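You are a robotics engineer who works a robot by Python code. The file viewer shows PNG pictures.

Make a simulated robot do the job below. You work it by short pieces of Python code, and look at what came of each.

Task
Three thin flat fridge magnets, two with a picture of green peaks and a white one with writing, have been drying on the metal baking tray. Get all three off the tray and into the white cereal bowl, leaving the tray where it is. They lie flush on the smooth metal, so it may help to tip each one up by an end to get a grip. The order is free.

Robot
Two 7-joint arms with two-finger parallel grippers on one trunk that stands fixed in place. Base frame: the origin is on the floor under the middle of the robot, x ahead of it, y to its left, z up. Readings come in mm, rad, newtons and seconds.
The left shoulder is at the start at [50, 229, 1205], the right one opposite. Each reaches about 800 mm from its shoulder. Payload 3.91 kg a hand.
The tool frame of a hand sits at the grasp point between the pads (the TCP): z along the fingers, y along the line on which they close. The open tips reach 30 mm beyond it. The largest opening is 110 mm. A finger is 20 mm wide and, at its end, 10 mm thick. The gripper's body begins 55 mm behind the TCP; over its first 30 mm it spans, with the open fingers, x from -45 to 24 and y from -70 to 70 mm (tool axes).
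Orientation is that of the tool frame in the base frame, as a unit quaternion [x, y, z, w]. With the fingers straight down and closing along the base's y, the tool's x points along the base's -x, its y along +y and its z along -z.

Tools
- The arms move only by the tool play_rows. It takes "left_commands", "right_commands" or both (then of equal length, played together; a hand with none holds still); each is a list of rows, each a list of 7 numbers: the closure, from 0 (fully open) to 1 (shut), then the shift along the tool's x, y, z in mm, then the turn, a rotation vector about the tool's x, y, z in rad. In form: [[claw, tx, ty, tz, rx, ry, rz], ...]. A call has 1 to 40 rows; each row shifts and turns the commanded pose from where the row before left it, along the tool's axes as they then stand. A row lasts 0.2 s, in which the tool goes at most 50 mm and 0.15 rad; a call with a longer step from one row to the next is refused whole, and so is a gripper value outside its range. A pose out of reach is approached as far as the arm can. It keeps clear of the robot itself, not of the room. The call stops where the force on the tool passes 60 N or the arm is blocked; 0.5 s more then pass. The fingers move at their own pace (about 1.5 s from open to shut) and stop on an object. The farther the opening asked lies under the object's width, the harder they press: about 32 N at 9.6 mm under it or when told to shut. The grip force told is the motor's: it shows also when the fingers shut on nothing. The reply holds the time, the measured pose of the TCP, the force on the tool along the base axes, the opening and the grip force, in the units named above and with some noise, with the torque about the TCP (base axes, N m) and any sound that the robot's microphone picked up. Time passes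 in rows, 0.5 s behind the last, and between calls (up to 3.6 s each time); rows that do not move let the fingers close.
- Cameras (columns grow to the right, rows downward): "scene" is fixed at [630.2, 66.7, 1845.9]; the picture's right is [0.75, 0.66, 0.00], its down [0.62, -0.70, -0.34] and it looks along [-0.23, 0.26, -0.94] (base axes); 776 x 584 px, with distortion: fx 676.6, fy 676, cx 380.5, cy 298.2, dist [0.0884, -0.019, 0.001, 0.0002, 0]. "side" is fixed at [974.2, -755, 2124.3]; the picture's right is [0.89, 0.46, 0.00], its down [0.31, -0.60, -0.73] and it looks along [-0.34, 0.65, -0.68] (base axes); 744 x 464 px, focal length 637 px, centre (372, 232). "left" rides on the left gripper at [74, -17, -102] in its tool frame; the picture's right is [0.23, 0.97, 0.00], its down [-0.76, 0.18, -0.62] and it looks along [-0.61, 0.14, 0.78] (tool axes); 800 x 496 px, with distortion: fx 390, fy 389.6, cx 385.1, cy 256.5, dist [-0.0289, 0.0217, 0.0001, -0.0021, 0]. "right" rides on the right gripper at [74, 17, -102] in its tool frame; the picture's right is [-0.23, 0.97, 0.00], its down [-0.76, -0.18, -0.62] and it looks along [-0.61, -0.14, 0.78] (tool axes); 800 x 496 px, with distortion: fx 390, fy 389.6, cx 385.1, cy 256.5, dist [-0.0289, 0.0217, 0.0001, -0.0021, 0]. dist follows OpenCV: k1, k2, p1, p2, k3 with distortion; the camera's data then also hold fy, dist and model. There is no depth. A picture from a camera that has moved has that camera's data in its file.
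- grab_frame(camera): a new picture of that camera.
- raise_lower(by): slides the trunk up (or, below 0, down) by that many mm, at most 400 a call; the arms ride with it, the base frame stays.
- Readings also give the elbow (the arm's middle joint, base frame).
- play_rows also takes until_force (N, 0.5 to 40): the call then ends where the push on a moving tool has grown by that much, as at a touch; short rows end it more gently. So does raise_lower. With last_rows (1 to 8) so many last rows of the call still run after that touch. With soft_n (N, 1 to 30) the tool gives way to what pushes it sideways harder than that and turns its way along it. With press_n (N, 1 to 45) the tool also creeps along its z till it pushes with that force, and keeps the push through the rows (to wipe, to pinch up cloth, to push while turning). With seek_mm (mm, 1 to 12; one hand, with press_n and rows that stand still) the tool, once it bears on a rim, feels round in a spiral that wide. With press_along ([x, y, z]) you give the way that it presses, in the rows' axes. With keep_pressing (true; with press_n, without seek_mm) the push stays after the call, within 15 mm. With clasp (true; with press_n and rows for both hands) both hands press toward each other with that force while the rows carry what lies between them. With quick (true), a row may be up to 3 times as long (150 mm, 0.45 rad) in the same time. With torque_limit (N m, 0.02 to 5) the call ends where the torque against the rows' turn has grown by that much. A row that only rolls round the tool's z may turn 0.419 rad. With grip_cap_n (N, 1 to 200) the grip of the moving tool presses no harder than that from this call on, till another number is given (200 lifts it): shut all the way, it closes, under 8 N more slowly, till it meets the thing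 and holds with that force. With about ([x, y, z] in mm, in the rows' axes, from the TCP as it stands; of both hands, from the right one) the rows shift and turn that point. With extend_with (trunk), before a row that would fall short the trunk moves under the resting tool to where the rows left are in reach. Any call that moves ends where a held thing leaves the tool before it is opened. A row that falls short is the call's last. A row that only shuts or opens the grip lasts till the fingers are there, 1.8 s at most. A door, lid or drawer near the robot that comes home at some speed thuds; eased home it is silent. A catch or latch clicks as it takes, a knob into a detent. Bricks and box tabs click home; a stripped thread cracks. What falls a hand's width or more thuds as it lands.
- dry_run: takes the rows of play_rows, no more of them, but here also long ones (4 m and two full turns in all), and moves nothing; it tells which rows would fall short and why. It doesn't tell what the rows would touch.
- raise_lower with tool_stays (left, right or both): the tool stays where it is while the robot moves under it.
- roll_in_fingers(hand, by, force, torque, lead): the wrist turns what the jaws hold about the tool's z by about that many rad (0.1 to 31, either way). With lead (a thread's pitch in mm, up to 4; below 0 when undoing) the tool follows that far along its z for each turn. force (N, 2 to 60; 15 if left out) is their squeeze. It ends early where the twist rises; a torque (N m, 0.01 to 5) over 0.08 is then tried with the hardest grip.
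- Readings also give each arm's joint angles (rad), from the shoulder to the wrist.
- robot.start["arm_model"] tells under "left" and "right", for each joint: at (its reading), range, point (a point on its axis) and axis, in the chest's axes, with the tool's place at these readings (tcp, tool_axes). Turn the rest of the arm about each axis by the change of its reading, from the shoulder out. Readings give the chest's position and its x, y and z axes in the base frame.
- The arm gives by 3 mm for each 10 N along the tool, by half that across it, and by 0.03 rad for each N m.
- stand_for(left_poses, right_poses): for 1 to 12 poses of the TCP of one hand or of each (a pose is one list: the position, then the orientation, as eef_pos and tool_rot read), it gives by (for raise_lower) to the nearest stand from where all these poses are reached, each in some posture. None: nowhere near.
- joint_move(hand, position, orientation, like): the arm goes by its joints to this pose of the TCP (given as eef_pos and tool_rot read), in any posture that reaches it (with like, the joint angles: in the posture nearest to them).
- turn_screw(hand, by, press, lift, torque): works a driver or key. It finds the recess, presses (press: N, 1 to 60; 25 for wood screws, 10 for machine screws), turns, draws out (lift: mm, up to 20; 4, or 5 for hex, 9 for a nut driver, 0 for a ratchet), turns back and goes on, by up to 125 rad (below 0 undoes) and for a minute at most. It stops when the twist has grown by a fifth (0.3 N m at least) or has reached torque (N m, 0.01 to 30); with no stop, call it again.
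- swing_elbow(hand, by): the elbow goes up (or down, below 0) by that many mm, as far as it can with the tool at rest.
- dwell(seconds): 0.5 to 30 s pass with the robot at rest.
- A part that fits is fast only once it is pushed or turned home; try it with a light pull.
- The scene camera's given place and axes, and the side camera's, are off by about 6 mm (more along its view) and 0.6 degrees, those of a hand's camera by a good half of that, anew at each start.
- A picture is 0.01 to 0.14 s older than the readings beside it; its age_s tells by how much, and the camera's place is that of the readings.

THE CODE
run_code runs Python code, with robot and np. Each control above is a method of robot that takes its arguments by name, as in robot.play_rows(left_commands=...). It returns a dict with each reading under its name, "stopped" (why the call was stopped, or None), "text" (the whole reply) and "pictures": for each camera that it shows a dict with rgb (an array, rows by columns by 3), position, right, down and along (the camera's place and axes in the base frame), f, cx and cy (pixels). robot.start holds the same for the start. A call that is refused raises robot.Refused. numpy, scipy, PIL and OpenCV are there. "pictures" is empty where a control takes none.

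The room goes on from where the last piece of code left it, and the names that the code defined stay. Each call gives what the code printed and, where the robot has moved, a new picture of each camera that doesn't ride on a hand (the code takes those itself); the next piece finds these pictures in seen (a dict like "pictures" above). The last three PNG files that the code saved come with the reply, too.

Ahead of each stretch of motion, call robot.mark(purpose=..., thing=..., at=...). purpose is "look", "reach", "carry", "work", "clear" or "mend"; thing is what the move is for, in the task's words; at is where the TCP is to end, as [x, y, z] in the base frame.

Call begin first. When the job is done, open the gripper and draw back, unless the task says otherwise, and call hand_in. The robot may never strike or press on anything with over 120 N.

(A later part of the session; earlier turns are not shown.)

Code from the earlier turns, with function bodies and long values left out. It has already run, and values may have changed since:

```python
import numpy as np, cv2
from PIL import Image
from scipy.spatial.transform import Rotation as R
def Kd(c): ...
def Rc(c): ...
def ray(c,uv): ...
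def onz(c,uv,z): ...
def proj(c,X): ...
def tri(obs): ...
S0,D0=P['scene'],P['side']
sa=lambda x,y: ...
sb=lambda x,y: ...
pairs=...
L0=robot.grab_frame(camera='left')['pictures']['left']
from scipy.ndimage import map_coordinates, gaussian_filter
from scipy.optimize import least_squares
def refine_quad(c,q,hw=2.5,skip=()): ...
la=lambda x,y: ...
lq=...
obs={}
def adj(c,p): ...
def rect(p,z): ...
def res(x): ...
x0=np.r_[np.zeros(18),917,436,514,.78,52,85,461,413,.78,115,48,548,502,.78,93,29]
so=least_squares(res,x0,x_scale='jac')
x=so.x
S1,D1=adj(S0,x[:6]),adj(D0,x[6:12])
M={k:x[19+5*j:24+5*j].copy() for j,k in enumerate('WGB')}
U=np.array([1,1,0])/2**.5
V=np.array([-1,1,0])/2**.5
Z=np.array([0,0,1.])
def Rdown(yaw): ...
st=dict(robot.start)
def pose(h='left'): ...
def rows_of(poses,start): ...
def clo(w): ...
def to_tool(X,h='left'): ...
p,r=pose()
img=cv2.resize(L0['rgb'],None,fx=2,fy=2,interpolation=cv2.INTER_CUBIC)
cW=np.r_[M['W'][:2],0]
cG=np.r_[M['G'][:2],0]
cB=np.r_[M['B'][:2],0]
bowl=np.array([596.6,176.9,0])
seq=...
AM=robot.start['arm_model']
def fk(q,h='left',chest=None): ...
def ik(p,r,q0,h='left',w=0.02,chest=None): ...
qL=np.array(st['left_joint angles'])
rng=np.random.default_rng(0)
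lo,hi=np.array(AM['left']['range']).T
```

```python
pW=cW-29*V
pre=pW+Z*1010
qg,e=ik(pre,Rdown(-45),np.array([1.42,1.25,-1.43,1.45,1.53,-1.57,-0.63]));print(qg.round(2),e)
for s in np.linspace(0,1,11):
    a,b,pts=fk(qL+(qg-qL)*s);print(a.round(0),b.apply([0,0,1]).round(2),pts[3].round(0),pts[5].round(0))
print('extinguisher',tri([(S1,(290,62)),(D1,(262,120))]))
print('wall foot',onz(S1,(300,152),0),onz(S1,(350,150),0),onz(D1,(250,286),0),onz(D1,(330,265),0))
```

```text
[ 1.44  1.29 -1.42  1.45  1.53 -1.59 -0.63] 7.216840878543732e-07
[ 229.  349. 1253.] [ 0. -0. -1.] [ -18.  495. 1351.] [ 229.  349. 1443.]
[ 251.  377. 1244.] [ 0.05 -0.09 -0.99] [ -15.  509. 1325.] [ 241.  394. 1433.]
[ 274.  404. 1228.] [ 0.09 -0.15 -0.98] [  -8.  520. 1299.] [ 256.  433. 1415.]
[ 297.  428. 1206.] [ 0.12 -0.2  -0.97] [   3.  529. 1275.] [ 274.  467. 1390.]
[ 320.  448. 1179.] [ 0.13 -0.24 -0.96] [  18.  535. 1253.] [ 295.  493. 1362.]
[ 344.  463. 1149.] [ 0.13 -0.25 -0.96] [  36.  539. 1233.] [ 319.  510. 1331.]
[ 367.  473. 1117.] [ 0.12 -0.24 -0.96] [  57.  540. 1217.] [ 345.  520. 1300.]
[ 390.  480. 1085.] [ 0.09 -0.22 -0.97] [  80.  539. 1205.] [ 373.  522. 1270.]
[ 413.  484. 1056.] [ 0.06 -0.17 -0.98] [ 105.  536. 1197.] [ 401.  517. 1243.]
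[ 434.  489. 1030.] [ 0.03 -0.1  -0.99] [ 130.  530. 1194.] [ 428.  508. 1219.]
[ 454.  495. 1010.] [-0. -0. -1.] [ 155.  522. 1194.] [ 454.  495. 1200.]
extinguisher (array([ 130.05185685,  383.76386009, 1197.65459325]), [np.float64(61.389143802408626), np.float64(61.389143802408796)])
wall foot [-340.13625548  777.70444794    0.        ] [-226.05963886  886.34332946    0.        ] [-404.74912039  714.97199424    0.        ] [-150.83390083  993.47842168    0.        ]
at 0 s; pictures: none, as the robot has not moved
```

```python
def upd(r,show=True):
    st.update({k:v for k,v in r.items() if k!='pictures'})
    if show: print('t',r.get('time_s'),'stop',r['stopped'],'pos',r.get('left_eef_pos'),'rot',r.get('left_tool_rot'),'F',r.get('left_force'),'T',r.get('left_wrist_torque'),'w',r.get('left_grip_width'),'gf',r.get('left_grip_force'))
    return r
robot.mark(purpose='reach',thing='white magnet with writing',at=list(map(float,pW+Z*939)))
r=upd(robot.joint_move(hand='left',position=pre.tolist(),orientation=Rdown(-45).as_quat().tolist(),like=qg.tolist()))
print(r['text'])
g=robot.grab_frame(camera='left');L1=g['pictures']['left'];print(g['text'])
Image.fromarray(L1['rgb']).resize((1600,992),Image.BICUBIC).save('a.png')
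```

```text
t 3.0 stop None pos [453.4, 495.7, 1010.5] rot [0.385, 0.923, 0.002, 0.0] F [0.0, 0.9, 0.4] T [-0.01, -0.01, -0.03] w 110.1 gf 0.0
time_s: 3.0
left_eef_pos: [453.4, 495.7, 1010.5]
left_tool_rot: [0.385, 0.923, 0.002, 0.0]
left_force: [0.0, 0.9, 0.4]
left_wrist_torque: [-0.01, -0.01, -0.03]
left_grip_width: 110.1
left_grip_force: 0.0
left_joint angles: [1.393, 1.288, -1.354, 1.45, 1.511, -1.609, -0.634]
left_elbow: [153.4, 521.0, 1187.6]
right_eef_pos: [349.2, 44.0, 1189.2]
right_tool_rot: [-0.002, 1.0, 0.0, 0.0]
right_force: [-0.6, 0.1, 0.0]
right_wrist_torque: [-0.03, 0.01, 0.0]
right_grip_width: 110.3
right_grip_force: 0.0
right_joint angles: [1.941, 0.129, -1.398, 1.656, -1.18, 1.745, -1.548]
right_elbow: [337.5, -248.3, 1319.8]
trunk travel left (down, up): [-425.0, 78.0]
chest position: [-0.3, -0.3, 1203.5]
chest axes: [[1.0, 0.0, 0.0001], [0.0, 1.0, 0.0], [-0.0001, 0.0, 1.0]]
taken
at 3 s; pictures: scene, side, a.png
```

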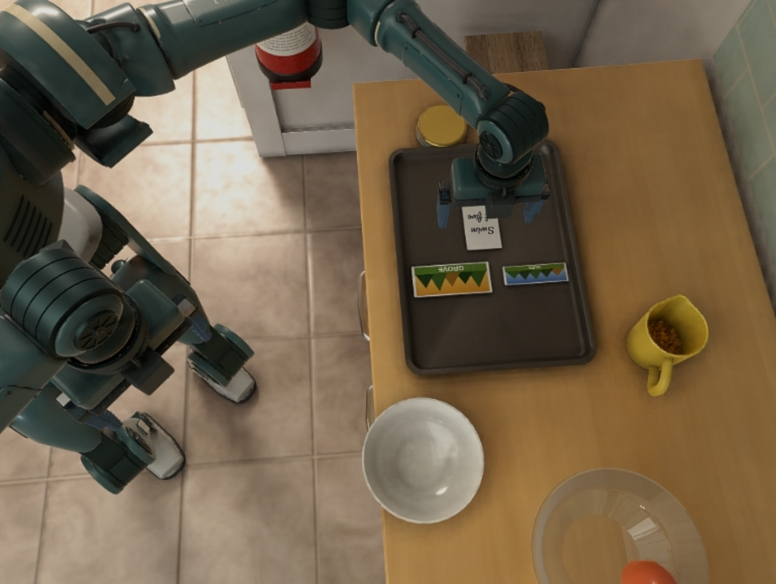

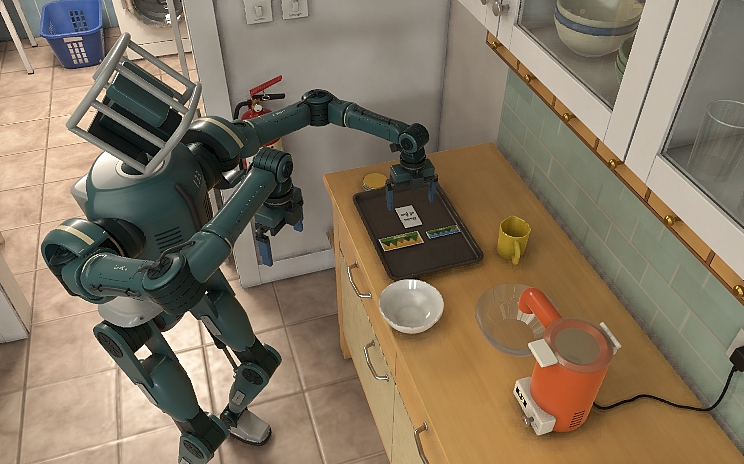

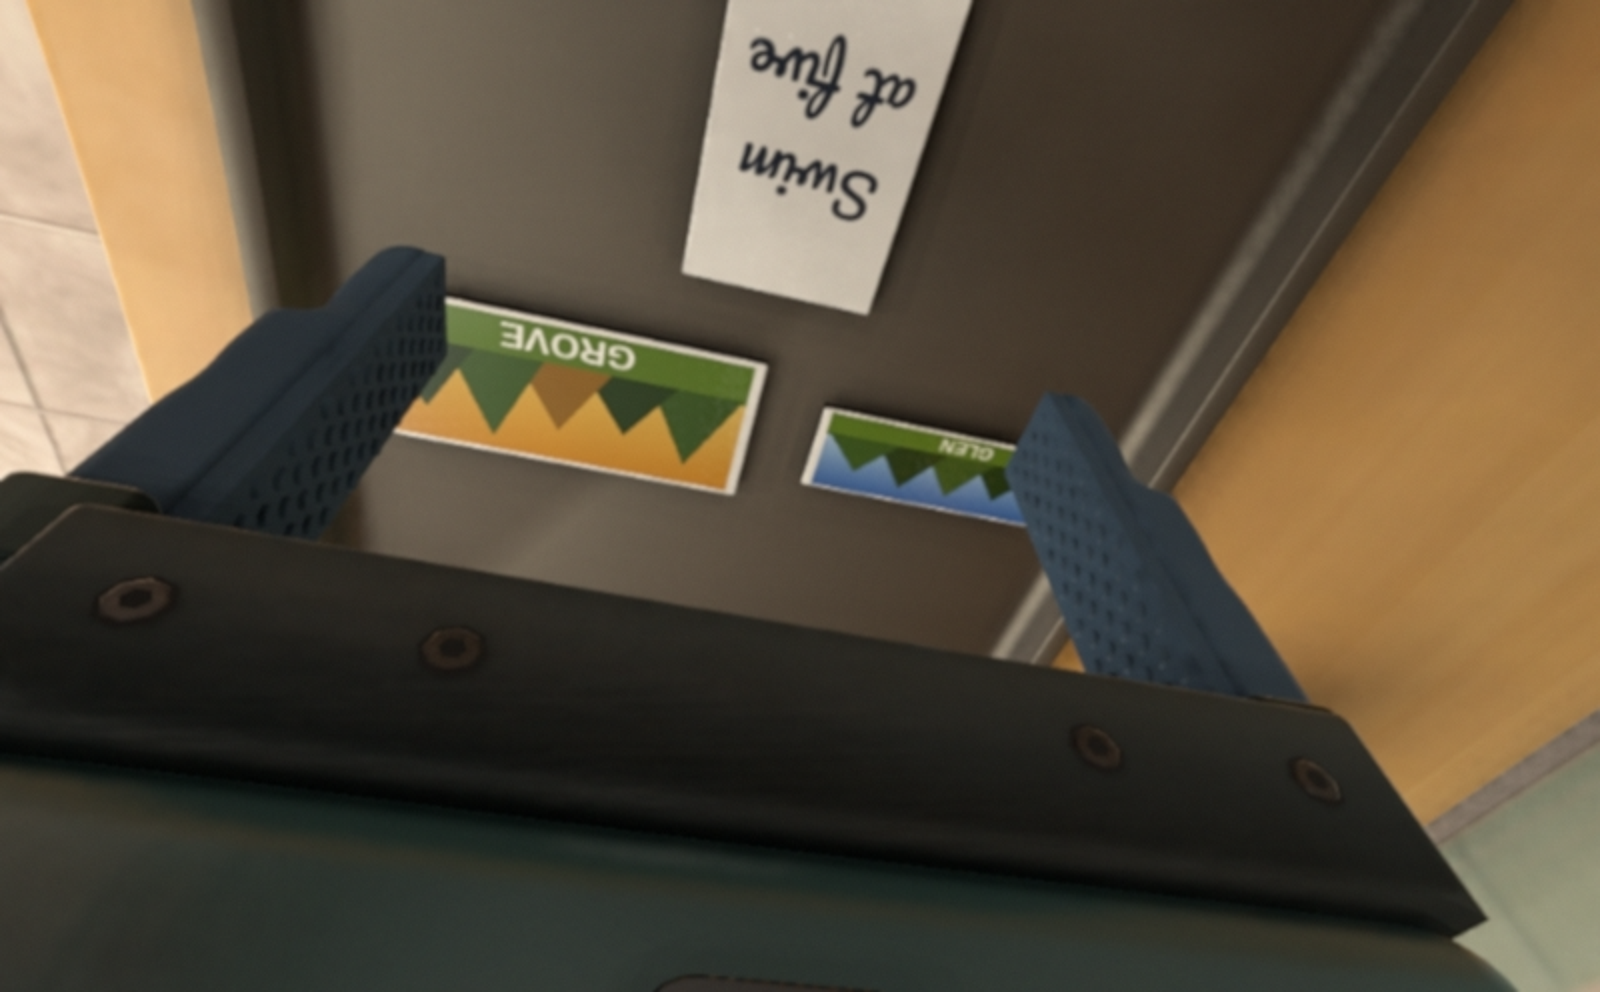

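```python
h2=lambda x,y:((x+.5)/2-.5,(y+.5)/2-.5)
# hand camera pictures: (cam, tool pose, list of (key, idx, uv))
HP=[]
p_s,r_s=np.array(robot.start['left_eef_pos']),R.from_quat(robot.start['left_tool_rot'])
def hadj(c,p):
    c=dict(c);M_=Rc(c);c['position']=c['position']+M_.T@p[:3];M_=R.from_rotvec(p[3:6]).as_matrix()@M_
    c['right'],c['down'],c['along']=M_;return c
HP.append((L0,[(k,i,obs[k][2][i]) for k in 'WGB' for i in range(4) if not(k=='B' and i in(1,2))],[]))
HP.append((L1,[('W',3,h2(682,272)),('W',2,h2(868,315)),('G',1,h2(768,363)),('G',2,h2(735,495)),('B',0,h2(825,406)),('B',3,h2(801,483))],
 [('W',3,0,h2(727,2)),('W',2,1,h2(971,2)),('G',1,0,h2(450,296)),('G',2,3,h2(400,434)),('B',0,1,h2(1015,445)),('B',3,2,h2(1022,526))]))
TIPS=[(L1,pose(),110.1,[h2(443,258),h2(447,353),h2(1049,394),h2(1006,467)])]
def res2(x,tipw=1):
    cs=[adj(c,x[6*i:6*i+6]) for i,c in enumerate((S0,D0))];r=[]
    for i,s in enumerate((1,1,.6)): r+=list(x[6*i:6*i+3]/(4*s))+list(x[6*i+3:6*i+6]/(.006*s))
    Q={k:rect(x[19+5*j:24+5*j],x[18]) for j,k in enumerate('WGB')}
    for k in 'WGB':
        for i,c in enumerate(cs):
            e=(proj(c,Q[k])-obs[k][i])/.5
            if k=='B' and i>0:e[1:3]*=0.05
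            r+=list(e.ravel())
    for n,(c,pts,lns) in enumerate(HP):
        d=x[37+6*n:43+6*n];r+=list(d[:3]/.4)+list(d[3:]/.002)
        c=hadj(hadj(c,x[12:18]),d)
        for k,i,uv in pts:r+=list((proj(c,Q[k][i])[0]-uv)/.6)
        for k,i,j,uv in lns:
            pp=proj(c,[Q[k][i]+(Q[k][j]-Q[k][i])*s for s in np.linspace(0,1,21)]);m=np.argsort(np.linalg.norm(pp-uv,axis=1))[:2];m.sort()
            t=pp[m[1]]-pp[m[0]];t/=np.linalg.norm(t);w_=uv-pp[m[0]];r.append((t[0]*w_[1]-t[1]*w_[0])/.6)
    r+=[(x[34]-30)/2,(x[35]-10)/1,x[36]/1]
    for c,(p,rr),w,uvs in TIPS:
        c=hadj(c,x[12:18]);hw=w/2+x[36]
        X=p+rr.apply([[x[35],-hw,x[34]],[-x[35],-hw,x[34]],[x[35],hw,x[34]],[-x[35],hw,x[34]]])
        r+=list(((proj(c,X)-np.array(uvs))/1.0*tipw).ravel())
    return np.array(r)
def solve(tipw=1):
    global xx
    x0=np.r_[x[:12],np.zeros(6),x[18:34],30,10,0,np.zeros(6*len(HP))]
    so=least_squares(res2,x0,x_scale='jac',args=(tipw,));xx=so.x
    print('hand cam',xx[12:18].round(4),'z',xx[18].round(1),'tips',xx[34:37].round(2),'rms',np.sqrt(np.mean(so.fun**2)).round(2));print(xx[19:34].reshape(3,5).round(3))
    print(np.sqrt(np.diag(np.linalg.inv(so.jac.T@so.jac)))[18:24].round(2))
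solve(0);solve(1)
Image.fromarray(L1['rgb']).crop((320,90,480,260)).resize((1120,1190),Image.BICUBIC).save('a.png')
```

```text
hand cam [ 2.3295e+00  1.5152e+00  2.2066e+00 -1.7000e-03 -4.0000e-03  4.6000e-03] z 906.0 tips [30. 10.  0.] rms 0.43
[[435.632 522.148   0.786  53.053  88.884]
 [460.523 419.007   0.787 116.429  50.18 ]
 [549.512 507.837   0.786  95.259  30.337]]
[3.1  1.67 1.87 0.   0.47 0.56]
hand cam [ 4.7970e+00  2.6843e+00  3.3751e+00 -2.0000e-04 -2.3000e-03  4.2000e-03] z 906.7 tips [29.84  9.2   1.  ] rms 0.5
[[438.008 523.309   0.785  52.875  88.903]
 [462.737 420.222   0.786 116.366  50.091]
 [551.752 508.909   0.786  95.258  30.273]]
[2.35 1.01 0.79 0.   0.44 0.53]
at 3 s; pictures: a.png
```

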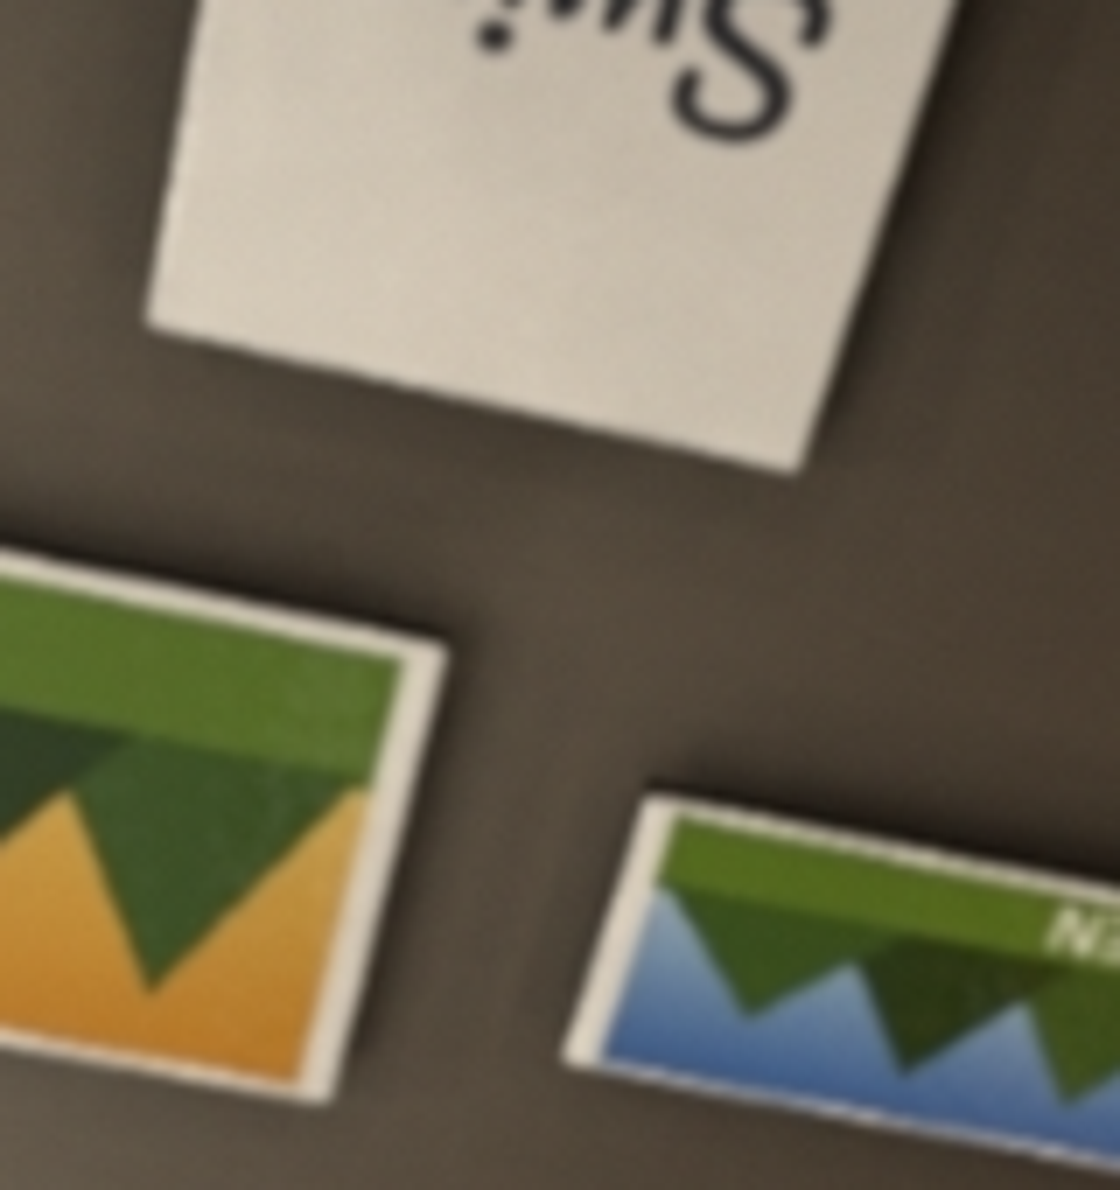

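```python
from scipy.spatial.transform import Slerp
def ease(n):
    t=np.linspace(0,1,n+1)[1:];return (1-np.cos(np.pi*t))/2*0.6+t*0.4
def line(p1,r1,c1,n,c0=None,start=None,cfast=1.0):
    p0,r0=start or pose();c0=c1 if c0 is None else c0
    sl=Slerp([0,1],R.concatenate([r0,r1]))
    return [(c0+(c1-c0)*min(1,(i+1)/n*cfast),p0+(p1-p0)*s,sl(min(s,1))) for i,s in enumerate(ease(n))]
def play(poses,**kw): return upd(robot.play_rows(left_commands=rows_of(poses,pose()),**kw))
def look(name='a.png'):
    c=robot.grab_frame(camera='left')['pictures']['left'];Image.fromarray(c['rgb']).resize((1600,992),Image.BICUBIC).save(name);return c
cW=np.r_[xx[19:21],0];pW=cW-30*V
play(line(pW+Z*946,Rdown(-45),clo(70),5,c0=0,cfast=2))
L2=look()
p,r=pose();print(r.apply([0,1,0]),r.apply([0,0,1]))
print(to_tool(rect(xx[19:24],xx[18])).round(1))
print(((proj(hadj(L2,xx[12:18]),rect(xx[19:24],xx[18]))+.5)*2-.5).round())
```

```text
t 4.3 stop None pos [460.4, 501.1, 946.5] rot [0.381, 0.925, -0.002, -0.002] F [-0.7, -0.8, 0.3] T [0.02, 0.01, 0.0] w 69.8 gf 0.0
[ 0.7042828   0.70990034 -0.00521986] [-0.00521986 -0.00217427 -0.99998401]
[[ 76.  -26.   40.1]
 [ 75.8  26.8  39.9]
 [-13.1  26.5  39.7]
 [-12.9 -26.4  40. ]]
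[[ 685. -178.]
 [1045.  -61.]
 [ 860.  439.]
 [ 610.  386.]]
at 4 s; pictures: scene, side, a.png
```

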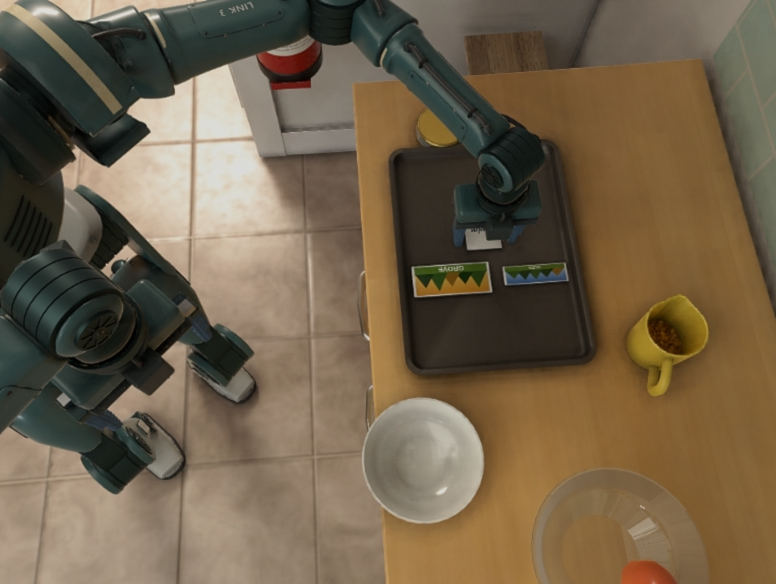

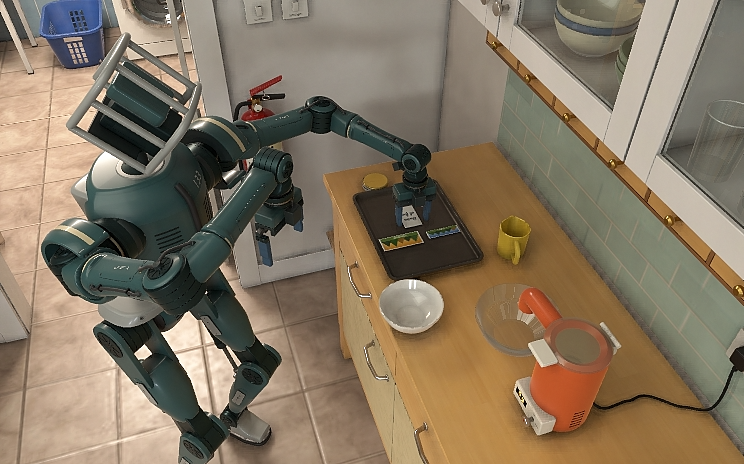

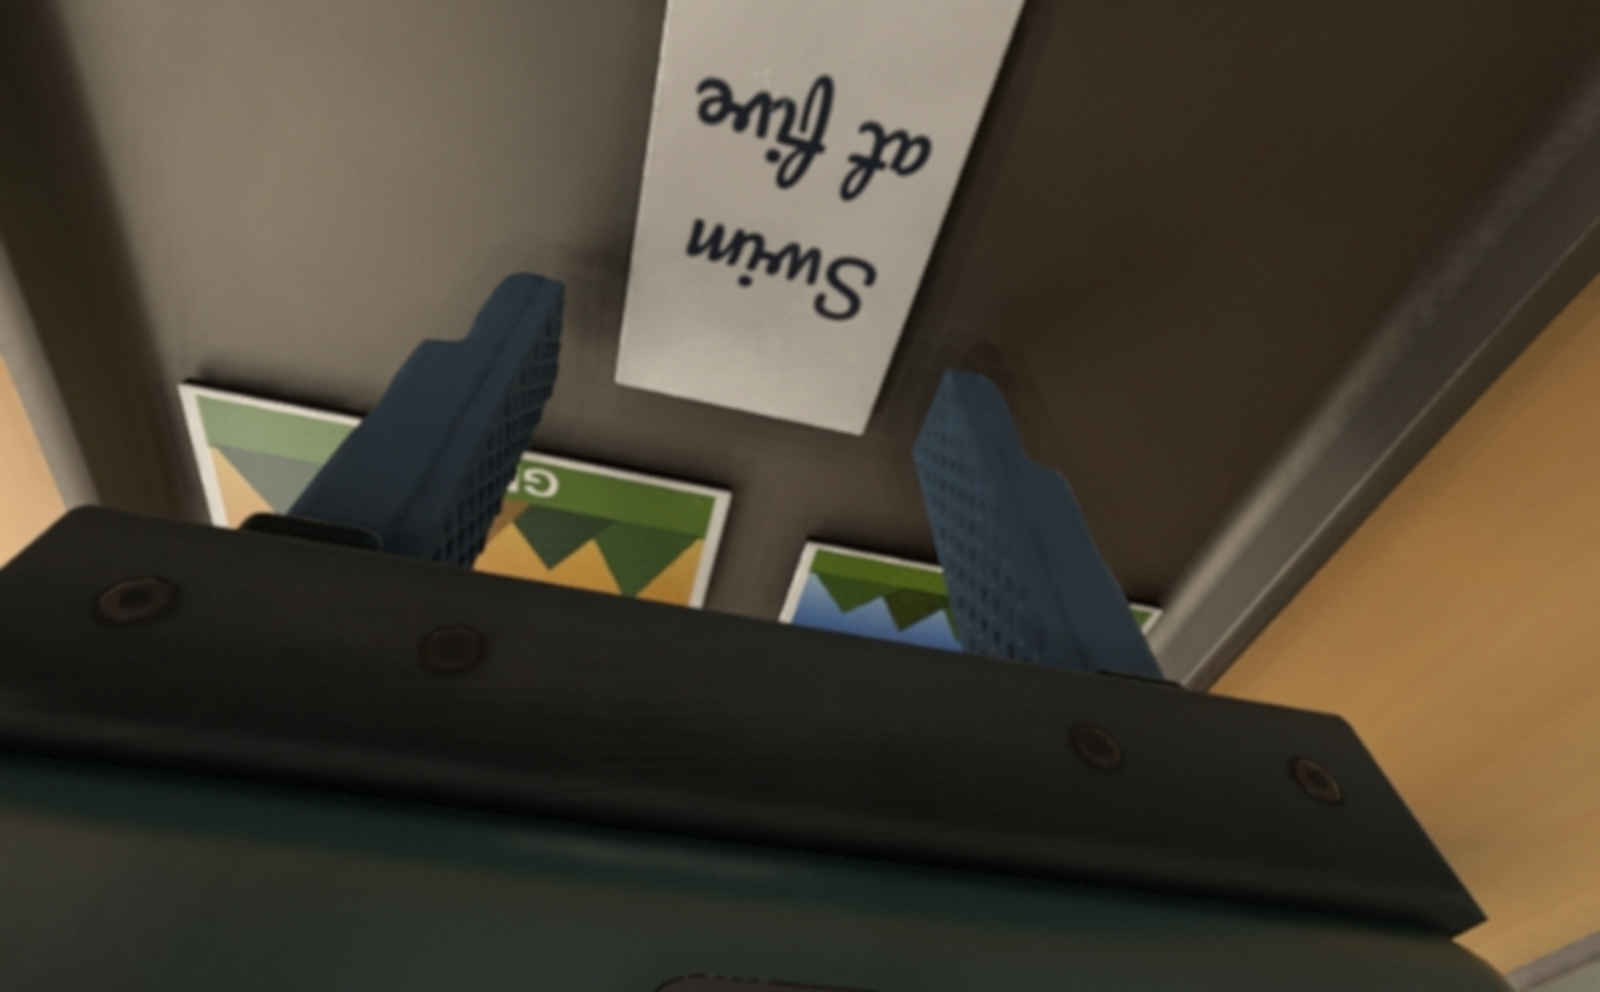

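```python
HP.append((L2,[('W',3,h2(615,381)),('W',2,h2(862,436)),('G',0,h2(178,383)),('G',1,h2(732,491)),('B',0,h2(807,542)),('B',1,h2(1163,608))],
 [('W',3,0,h2(667,2)),('W',2,1,h2(1024,2))]))
TIPS.append((L2,pose(),69.8,[h2(564,283),h2(552,380),h2(949,369),h2(913,448)]))
solve(1)
cW=np.r_[xx[19:21],0];pW=cW-30*V
p,r=pose()
r_=play([(clo(70),pW+Z*z,Rdown(-45)) for z in (942,939,937,935.5,934,932.5,931,929.5)],until_force=2.5)
print(r_['text'][:400])
L3=look()
```

```text
hand cam [ 4.7633e+00  3.7255e+00  3.2611e+00 -1.6000e-03 -2.1000e-03  2.5000e-03] z 906.1 tips [30.13  9.38  1.01] rms 0.8
[[438.812 523.411   0.782  52.995  88.79 ]
 [463.508 420.014   0.786 116.344  50.093]
 [552.704 508.638   0.786  94.946  30.29 ]]
[1.84 0.72 0.56 0.   0.27 0.51]
t 6.2 stop stopped in row 7 (left hand): the force on the tool changed by as much as was asked; the commanded pose now lies on the row's line, as far along as the tool got pos [460.2, 501.9, 934.7] rot [0.382, 0.924, 0.0, 0.004] F [0.6, -0.3, 0.4] T [-0.03, -0.02, 0.0] w 69.8 gf 0.1
time_s: 6.2
left_eef_pos: [460.2, 501.9, 934.7]
left_tool_rot: [0.382, 0.924, 0.0, 0.004]
left_force: [0.6, -0.3, 0.4]
left_wrist_torque: [-0.03, -0.02, 0.0]
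left_grip_width: 69.8
left_grip_force: 0.1
left_joint angles: [1.241, 1.25, -1.388, 1.368, 1.497, -1.417, -0.667]
left_elbow: [164.3, 518.4, 1169.4]
right_eef_pos: [349.2, 44.0, 1189.0]
right_tool_rot: [-0.002, 1.0, 0.0, 0.0]
right_force: [0.
at 6 s; pictures: scene, side, a.png
```

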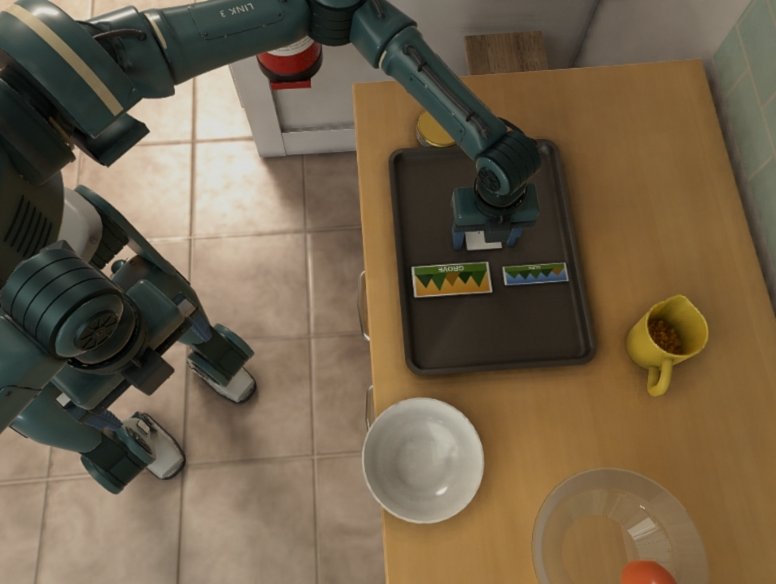

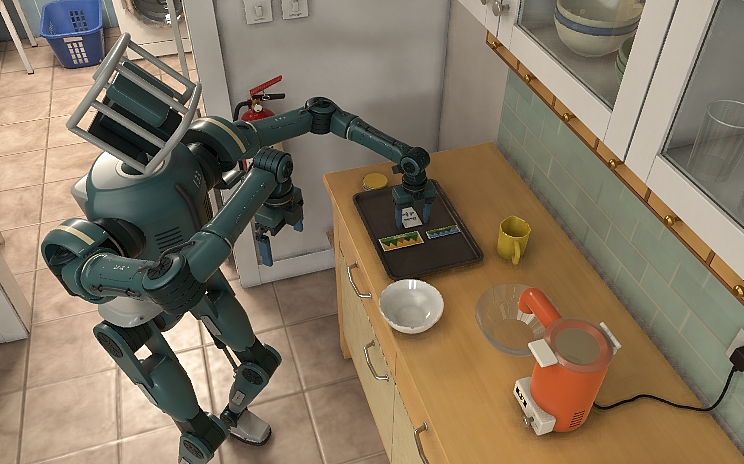

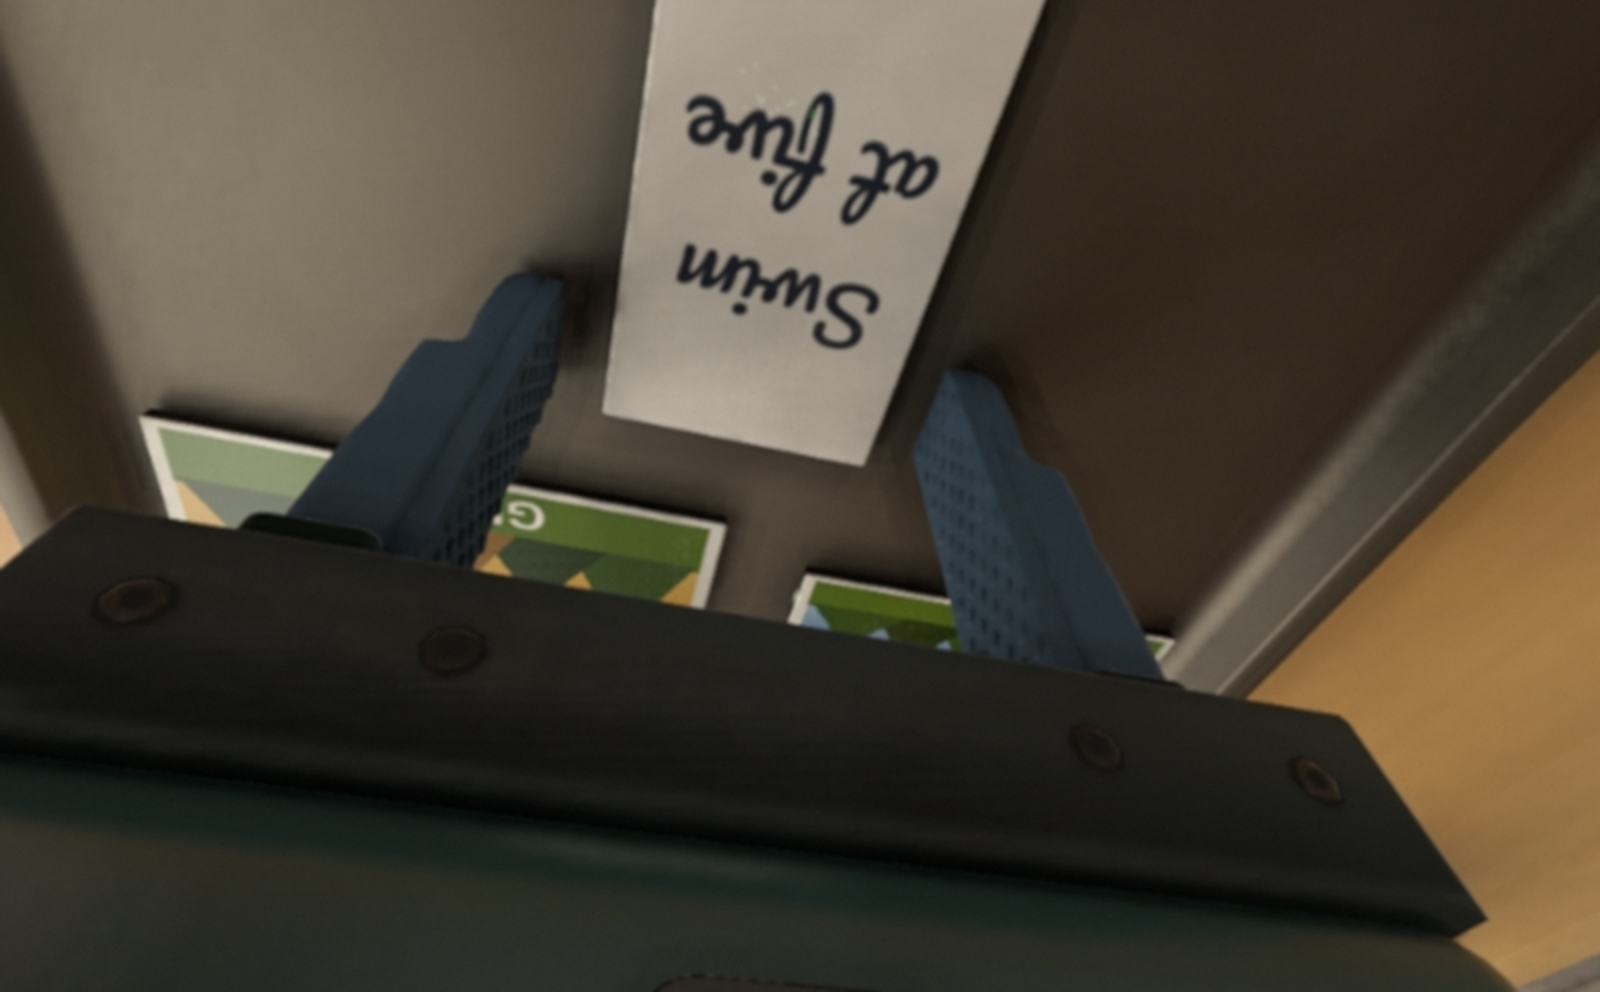

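```python
r_=upd(robot.play_rows(left_commands=[[clo(70),0,0,0.7,0,0,0],[1,0,0,0,0,0,0],[1,0,0,0,0,0,0],[1,0,0,0,0,0,0]]))
print(r_['text'][-300:])
L4=look()
```

```text
t 7.4 stop None pos [459.9, 502.4, 934.7] rot [0.381, 0.925, -0.001, 0.004] F [0.1, 0.9, 3.2] T [-0.02, 0.06, -0.02] w 51.3 gf 31.8
9, -1.398, 1.656, -1.18, 1.745, -1.548]
right_elbow: [337.5, -248.3, 1319.8]
left joints allow a turn about the tool's z of: [2.269, -3.665]
trunk travel left (down, up): [-424.0, 79.0]
chest position: [-0.4, -0.5, 1203.5]
chest axes: [[1.0, 0.0, 0.0002], [0.0, 1.0, 0.0002], [-0.0002, -0.0002, 1.0]]
at 7 s; pictures: scene, side, a.png
```

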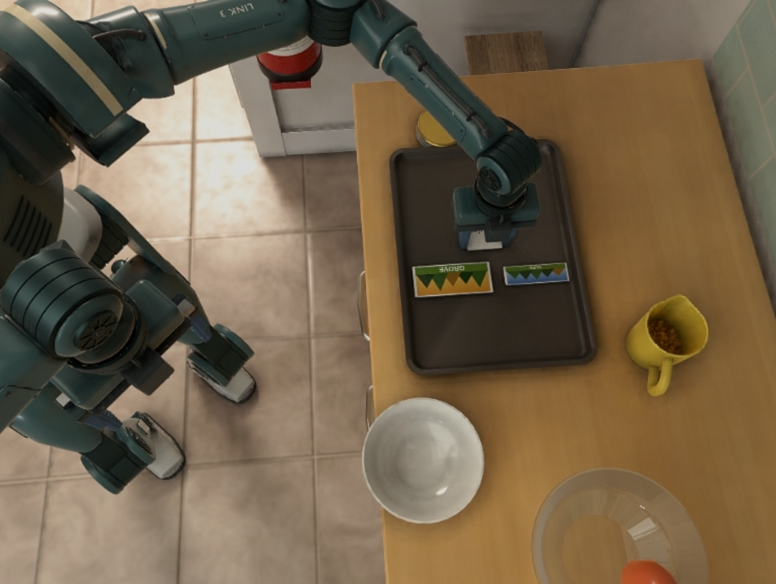

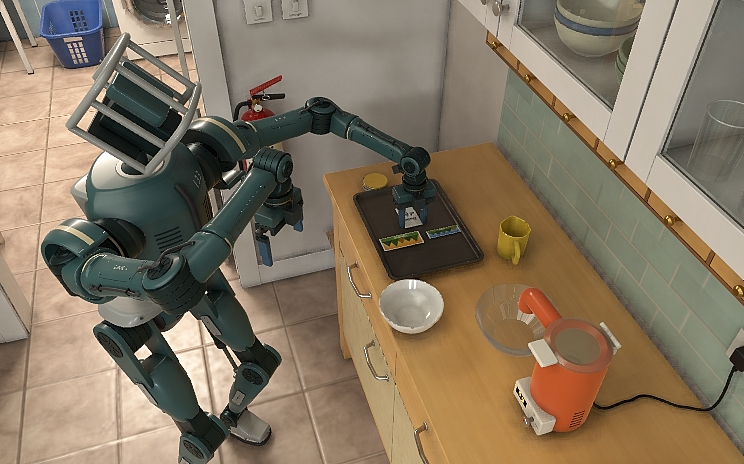

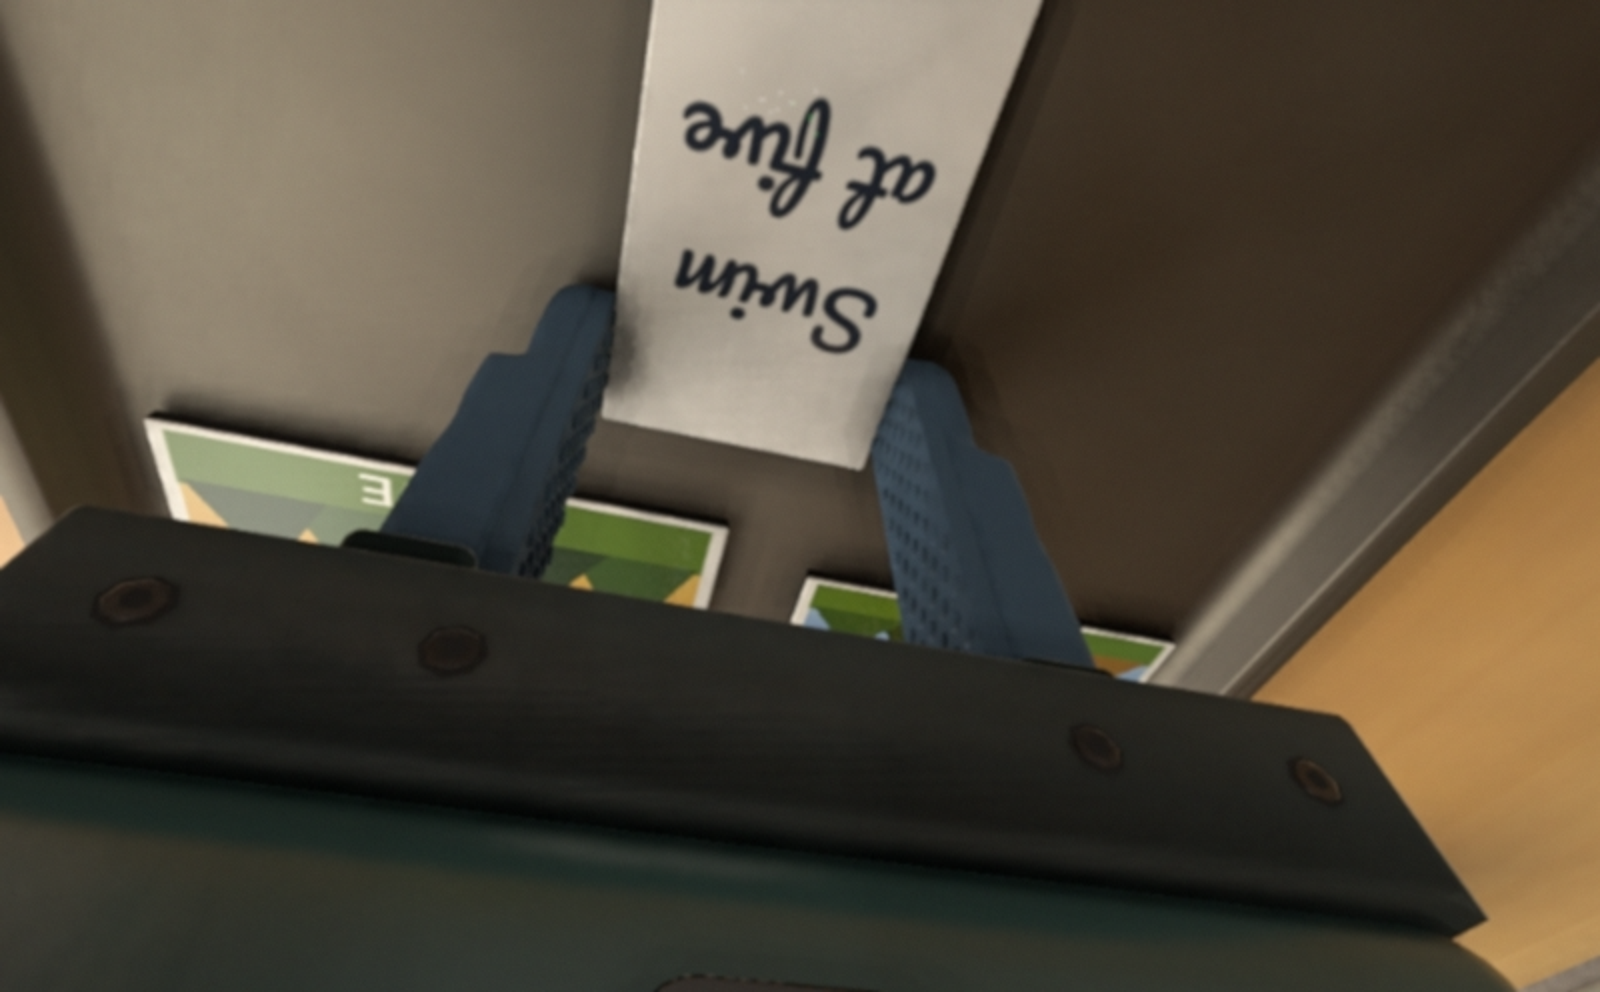

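```python
robot.mark(purpose='work',thing='white magnet with writing: tip it up by an end',at=list(map(float,pW+Z*948+V*6)))
r_=upd(robot.play_rows(left_commands=[[1,0,0,0,0,-a,0] for a in (.02,.03,.04,.05,.04)],about=[75,0,30]))
L5=look()
def tray_check():
    a=cv2.cvtColor(S0['rgb'],cv2.COLOR_RGB2GRAY).astype(np.float32);b=cv2.cvtColor(robot.grab_frame(camera='scene')['pictures']['scene']['rgb'],cv2.COLOR_RGB2GRAY).astype(np.float32)
    for nm,(u,v) in dict(nl=(412,368),nr=(588,357),fl=(396,156),fr=(553,146),bowl=(440,515)).items():
        t=a[v-12:v+13,u-12:u+13];s=b[v-30:v+31,u-30:u+31];m=cv2.matchTemplate(s,t,cv2.TM_CCOEFF_NORMED);j=np.unravel_index(m.argmax(),m.shape)
        print(nm,j[1]-18,j[0]-18,round(float(m.max()),2),end=' | ')
    print()
tray_check()
```

```text
t 8.8 stop None pos [454.5, 505.9, 946.0] rot [0.38, 0.921, -0.032, 0.083] F [-0.3, -0.6, 0.7] T [0.06, 0.04, -0.02] w 51.3 gf 31.8
nl 1 0 0.99 | nr 1 0 0.97 | fl 1 0 1.0 | fr 1 0 0.96 | bowl -1 0 0.97 |
at 9 s; pictures: scene, side, a.png
```

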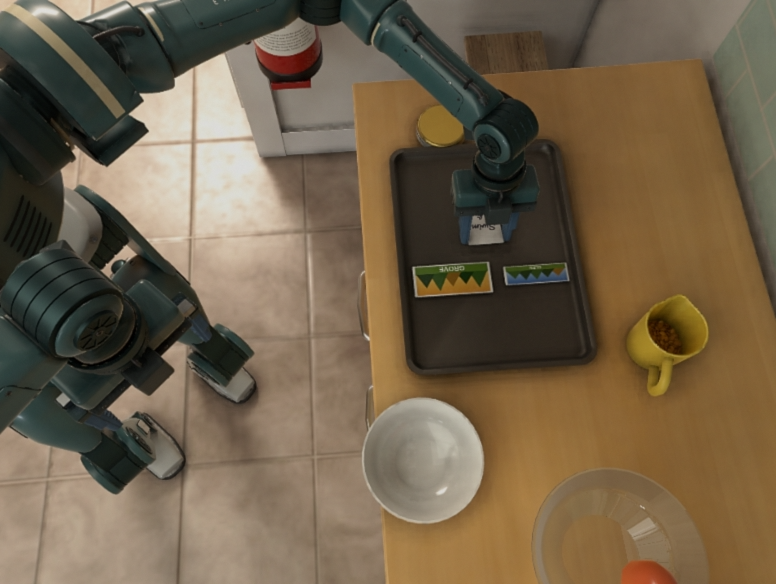

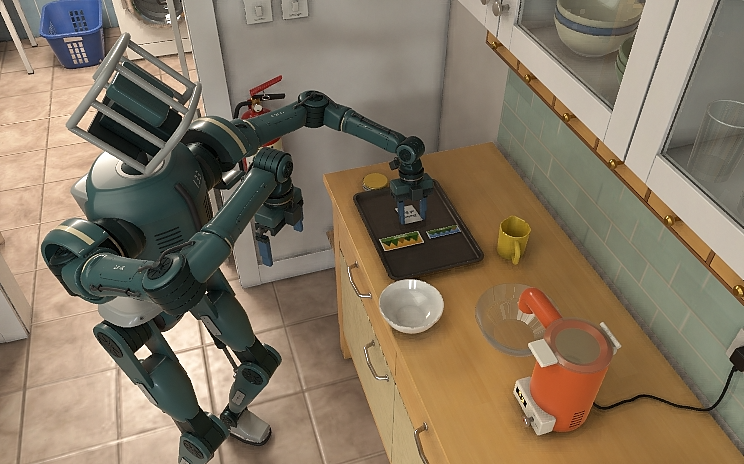

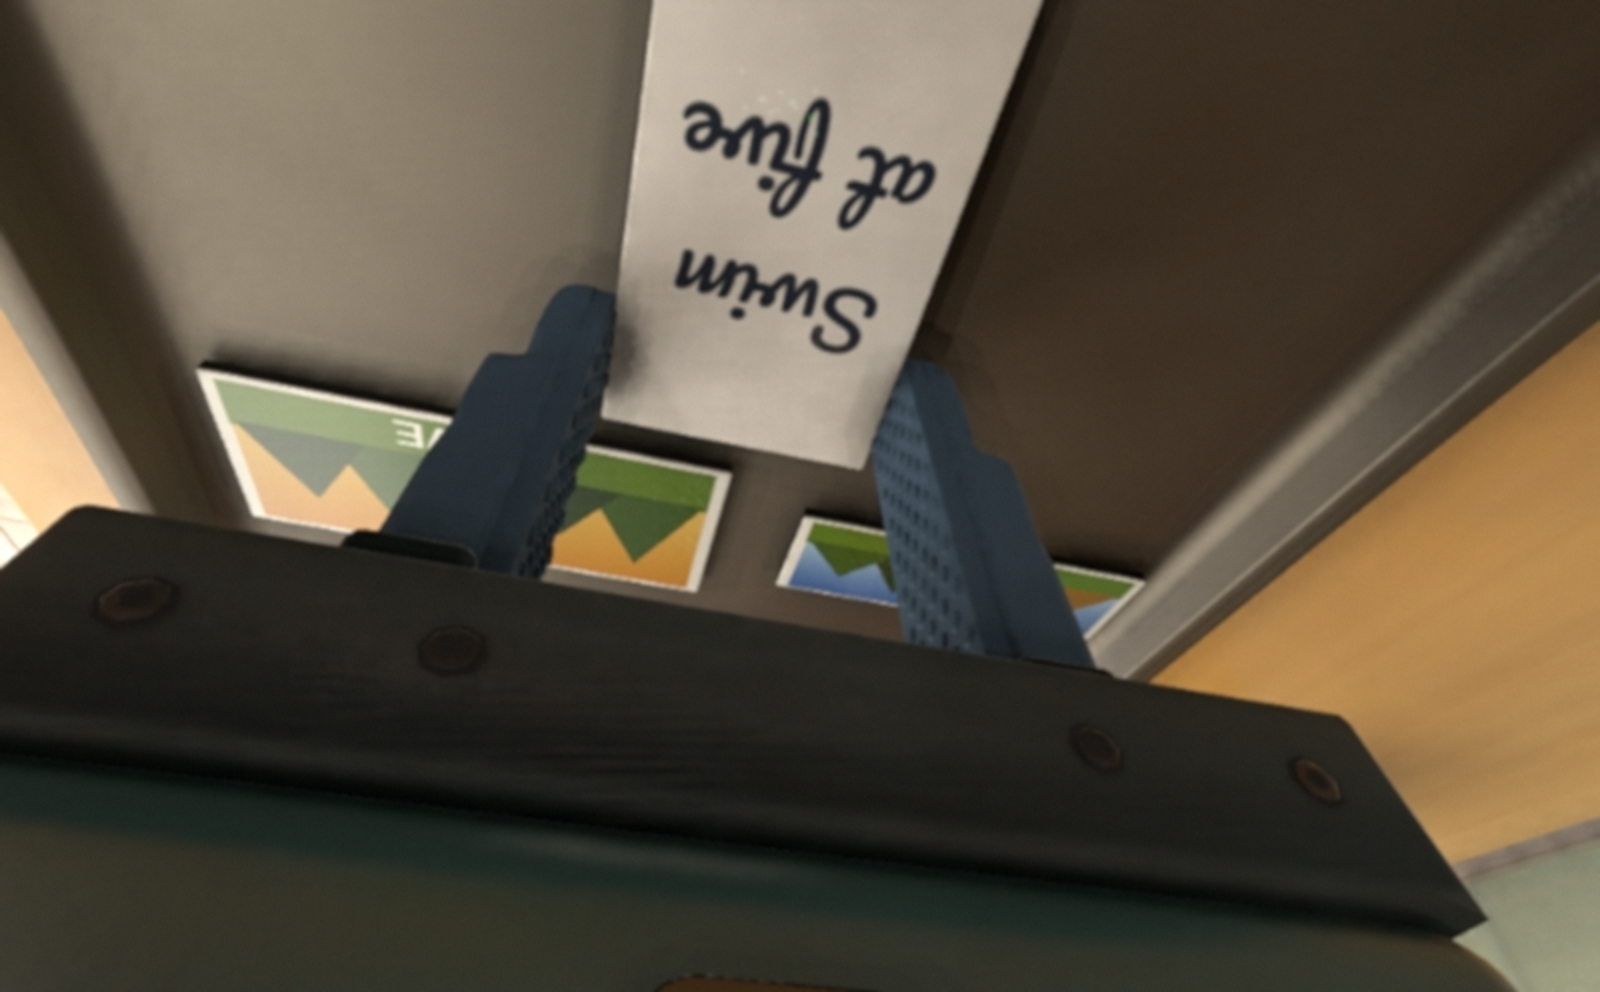

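```python
S1,D1=adj(S0,xx[:6]),adj(D0,xx[6:12])
def rim_pts(c,cen,rz,z,hw=4,angs=None):
    g=gaussian_filter(c['rgb'][...,2].astype(float),.6);out=[]
    c0=proj(c,[[*cen,z]])[0]
    for a in angs:
        p=proj(c,[[cen[0]+rz*np.cos(a),cen[1]+rz*np.sin(a),z]])[0];n=(p-c0)/np.linalg.norm(p-c0)
        o=np.linspace(-hw,hw,81);v=map_coordinates(g,[p[1]+o*n[1],p[0]+o*n[0]],order=3);out.append(p+o[np.argmax(-np.gradient(v))]*n)
    return np.array(out)
b0,_=tri([(S1,(423,460)),(D1,sb(459,768))]);print(b0)
ps=rim_pts(S1,b0[:2],78,b0[2],angs=np.linspace(0,6.28,60));pd=rim_pts(D1,b0[:2],78,b0[2],angs=np.radians(np.linspace(10,205,40)))
f=lambda b:np.array([np.linalg.norm(onz(c,u,b[2])[:2]-b[:2])-b[3] for c,P_ in((S1,ps),(D1,pd)) for u in P_])
sb_=least_squares(f,[*b0,78],loss='soft_l1');print(sb_.x.round(1),np.median(np.abs(sb_.fun)))
bowl=np.r_[sb_.x[:2],0];rimz=sb_.x[2]
from scipy.interpolate import PchipInterpolator
def path(way,c,vmax=38,rmax=.11,start=None,c0=None,cspan=(0,1),n=None):
    """smooth path through (pos,rot) way points, corners rounded"""
    p0,r0=start or pose();Ps=np.array([p0]+[w[0] for w in way]);Rs=R.concatenate([r0]+[w[1] for w in way])
    d=np.array([max(np.linalg.norm(Ps[i+1]-Ps[i])/vmax,(Rs[i].inv()*Rs[i+1]).magnitude()/rmax,1e-3) for i in range(len(way))]);t=np.r_[0,np.cumsum(d)]
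    f=PchipInterpolator(t,Ps);fr=PchipInterpolator(t,(r0.inv()*Rs).as_rotvec())
    n=n or int(np.ceil(t[-1]*1.15))+2
    while True:
        k=np.arange(n)+.5;v=np.minimum(1,np.minimum(k,n-k)/2.5);s=np.cumsum(v)/v.sum()*t[-1]
        c0_=c if c0 is None else c0
        out=[(c0_+(c-c0_)*float(np.clip(((i+1)/n-cspan[0])/(cspan[1]-cspan[0]),0,1)),f(a),r0*R.from_rotvec(fr(a))) for i,a in enumerate(s)]
        rw=np.array(rows_of(out,(p0,r0)))
        if np.linalg.norm(rw[:,1:4],axis=1).max()<48 and np.linalg.norm(rw[:,4:],axis=1).max()<.14:return out
        n+=1
p,r=pose();Rb=Rdown(-45);tb=bowl-31*V
pa=path([(p+Z*40,r),(p+(tb-pW)*.3+Z*78,Rb),(p*[1,1,0]+(tb-pW)*.85+Z*1025,Rb),(tb+Z*1003,Rb)],1)
for c,a,b in pa:print(a.round(0),(a+b.apply([75,0,32])).round(0))
print(robot.dry_run(left_commands=rows_of(pa+[(1,tb+Z*945,Rb)],pose()))['text'])
```

```text
[602.73750807 181.18364871 961.70244412]
[600.2 182.7 960.7  78.1] 0.2253630728833187
[454. 506. 954.] [406. 554. 909.]
[454. 506. 975.] [406. 554. 930.]
[456. 502. 995.] [408. 550. 951.]
[ 467.  479. 1009.] [417. 529. 969.]
[ 484.  444. 1019.] [432. 496. 984.]
[ 500.  409. 1024.] [447. 462. 992.]
[ 514.  381. 1024.] [461. 434. 992.]
[ 527.  352. 1024.] [474. 405. 992.]
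[ 541.  323. 1025.] [488. 376. 993.]
[ 554.  293. 1025.] [501. 346. 993.]
[ 568.  264. 1025.] [515. 317. 993.]
[ 582.  236. 1025.] [529. 289. 993.]
[ 596.  208. 1024.] [543. 261. 992.]
[ 610.  182. 1014.] [557. 235. 982.]
[ 619.  166. 1006.] [566. 219. 974.]
[ 622.  161. 1003.] [569. 214. 971.]
every row is in reach
at 9 s; pictures: scene, side
```

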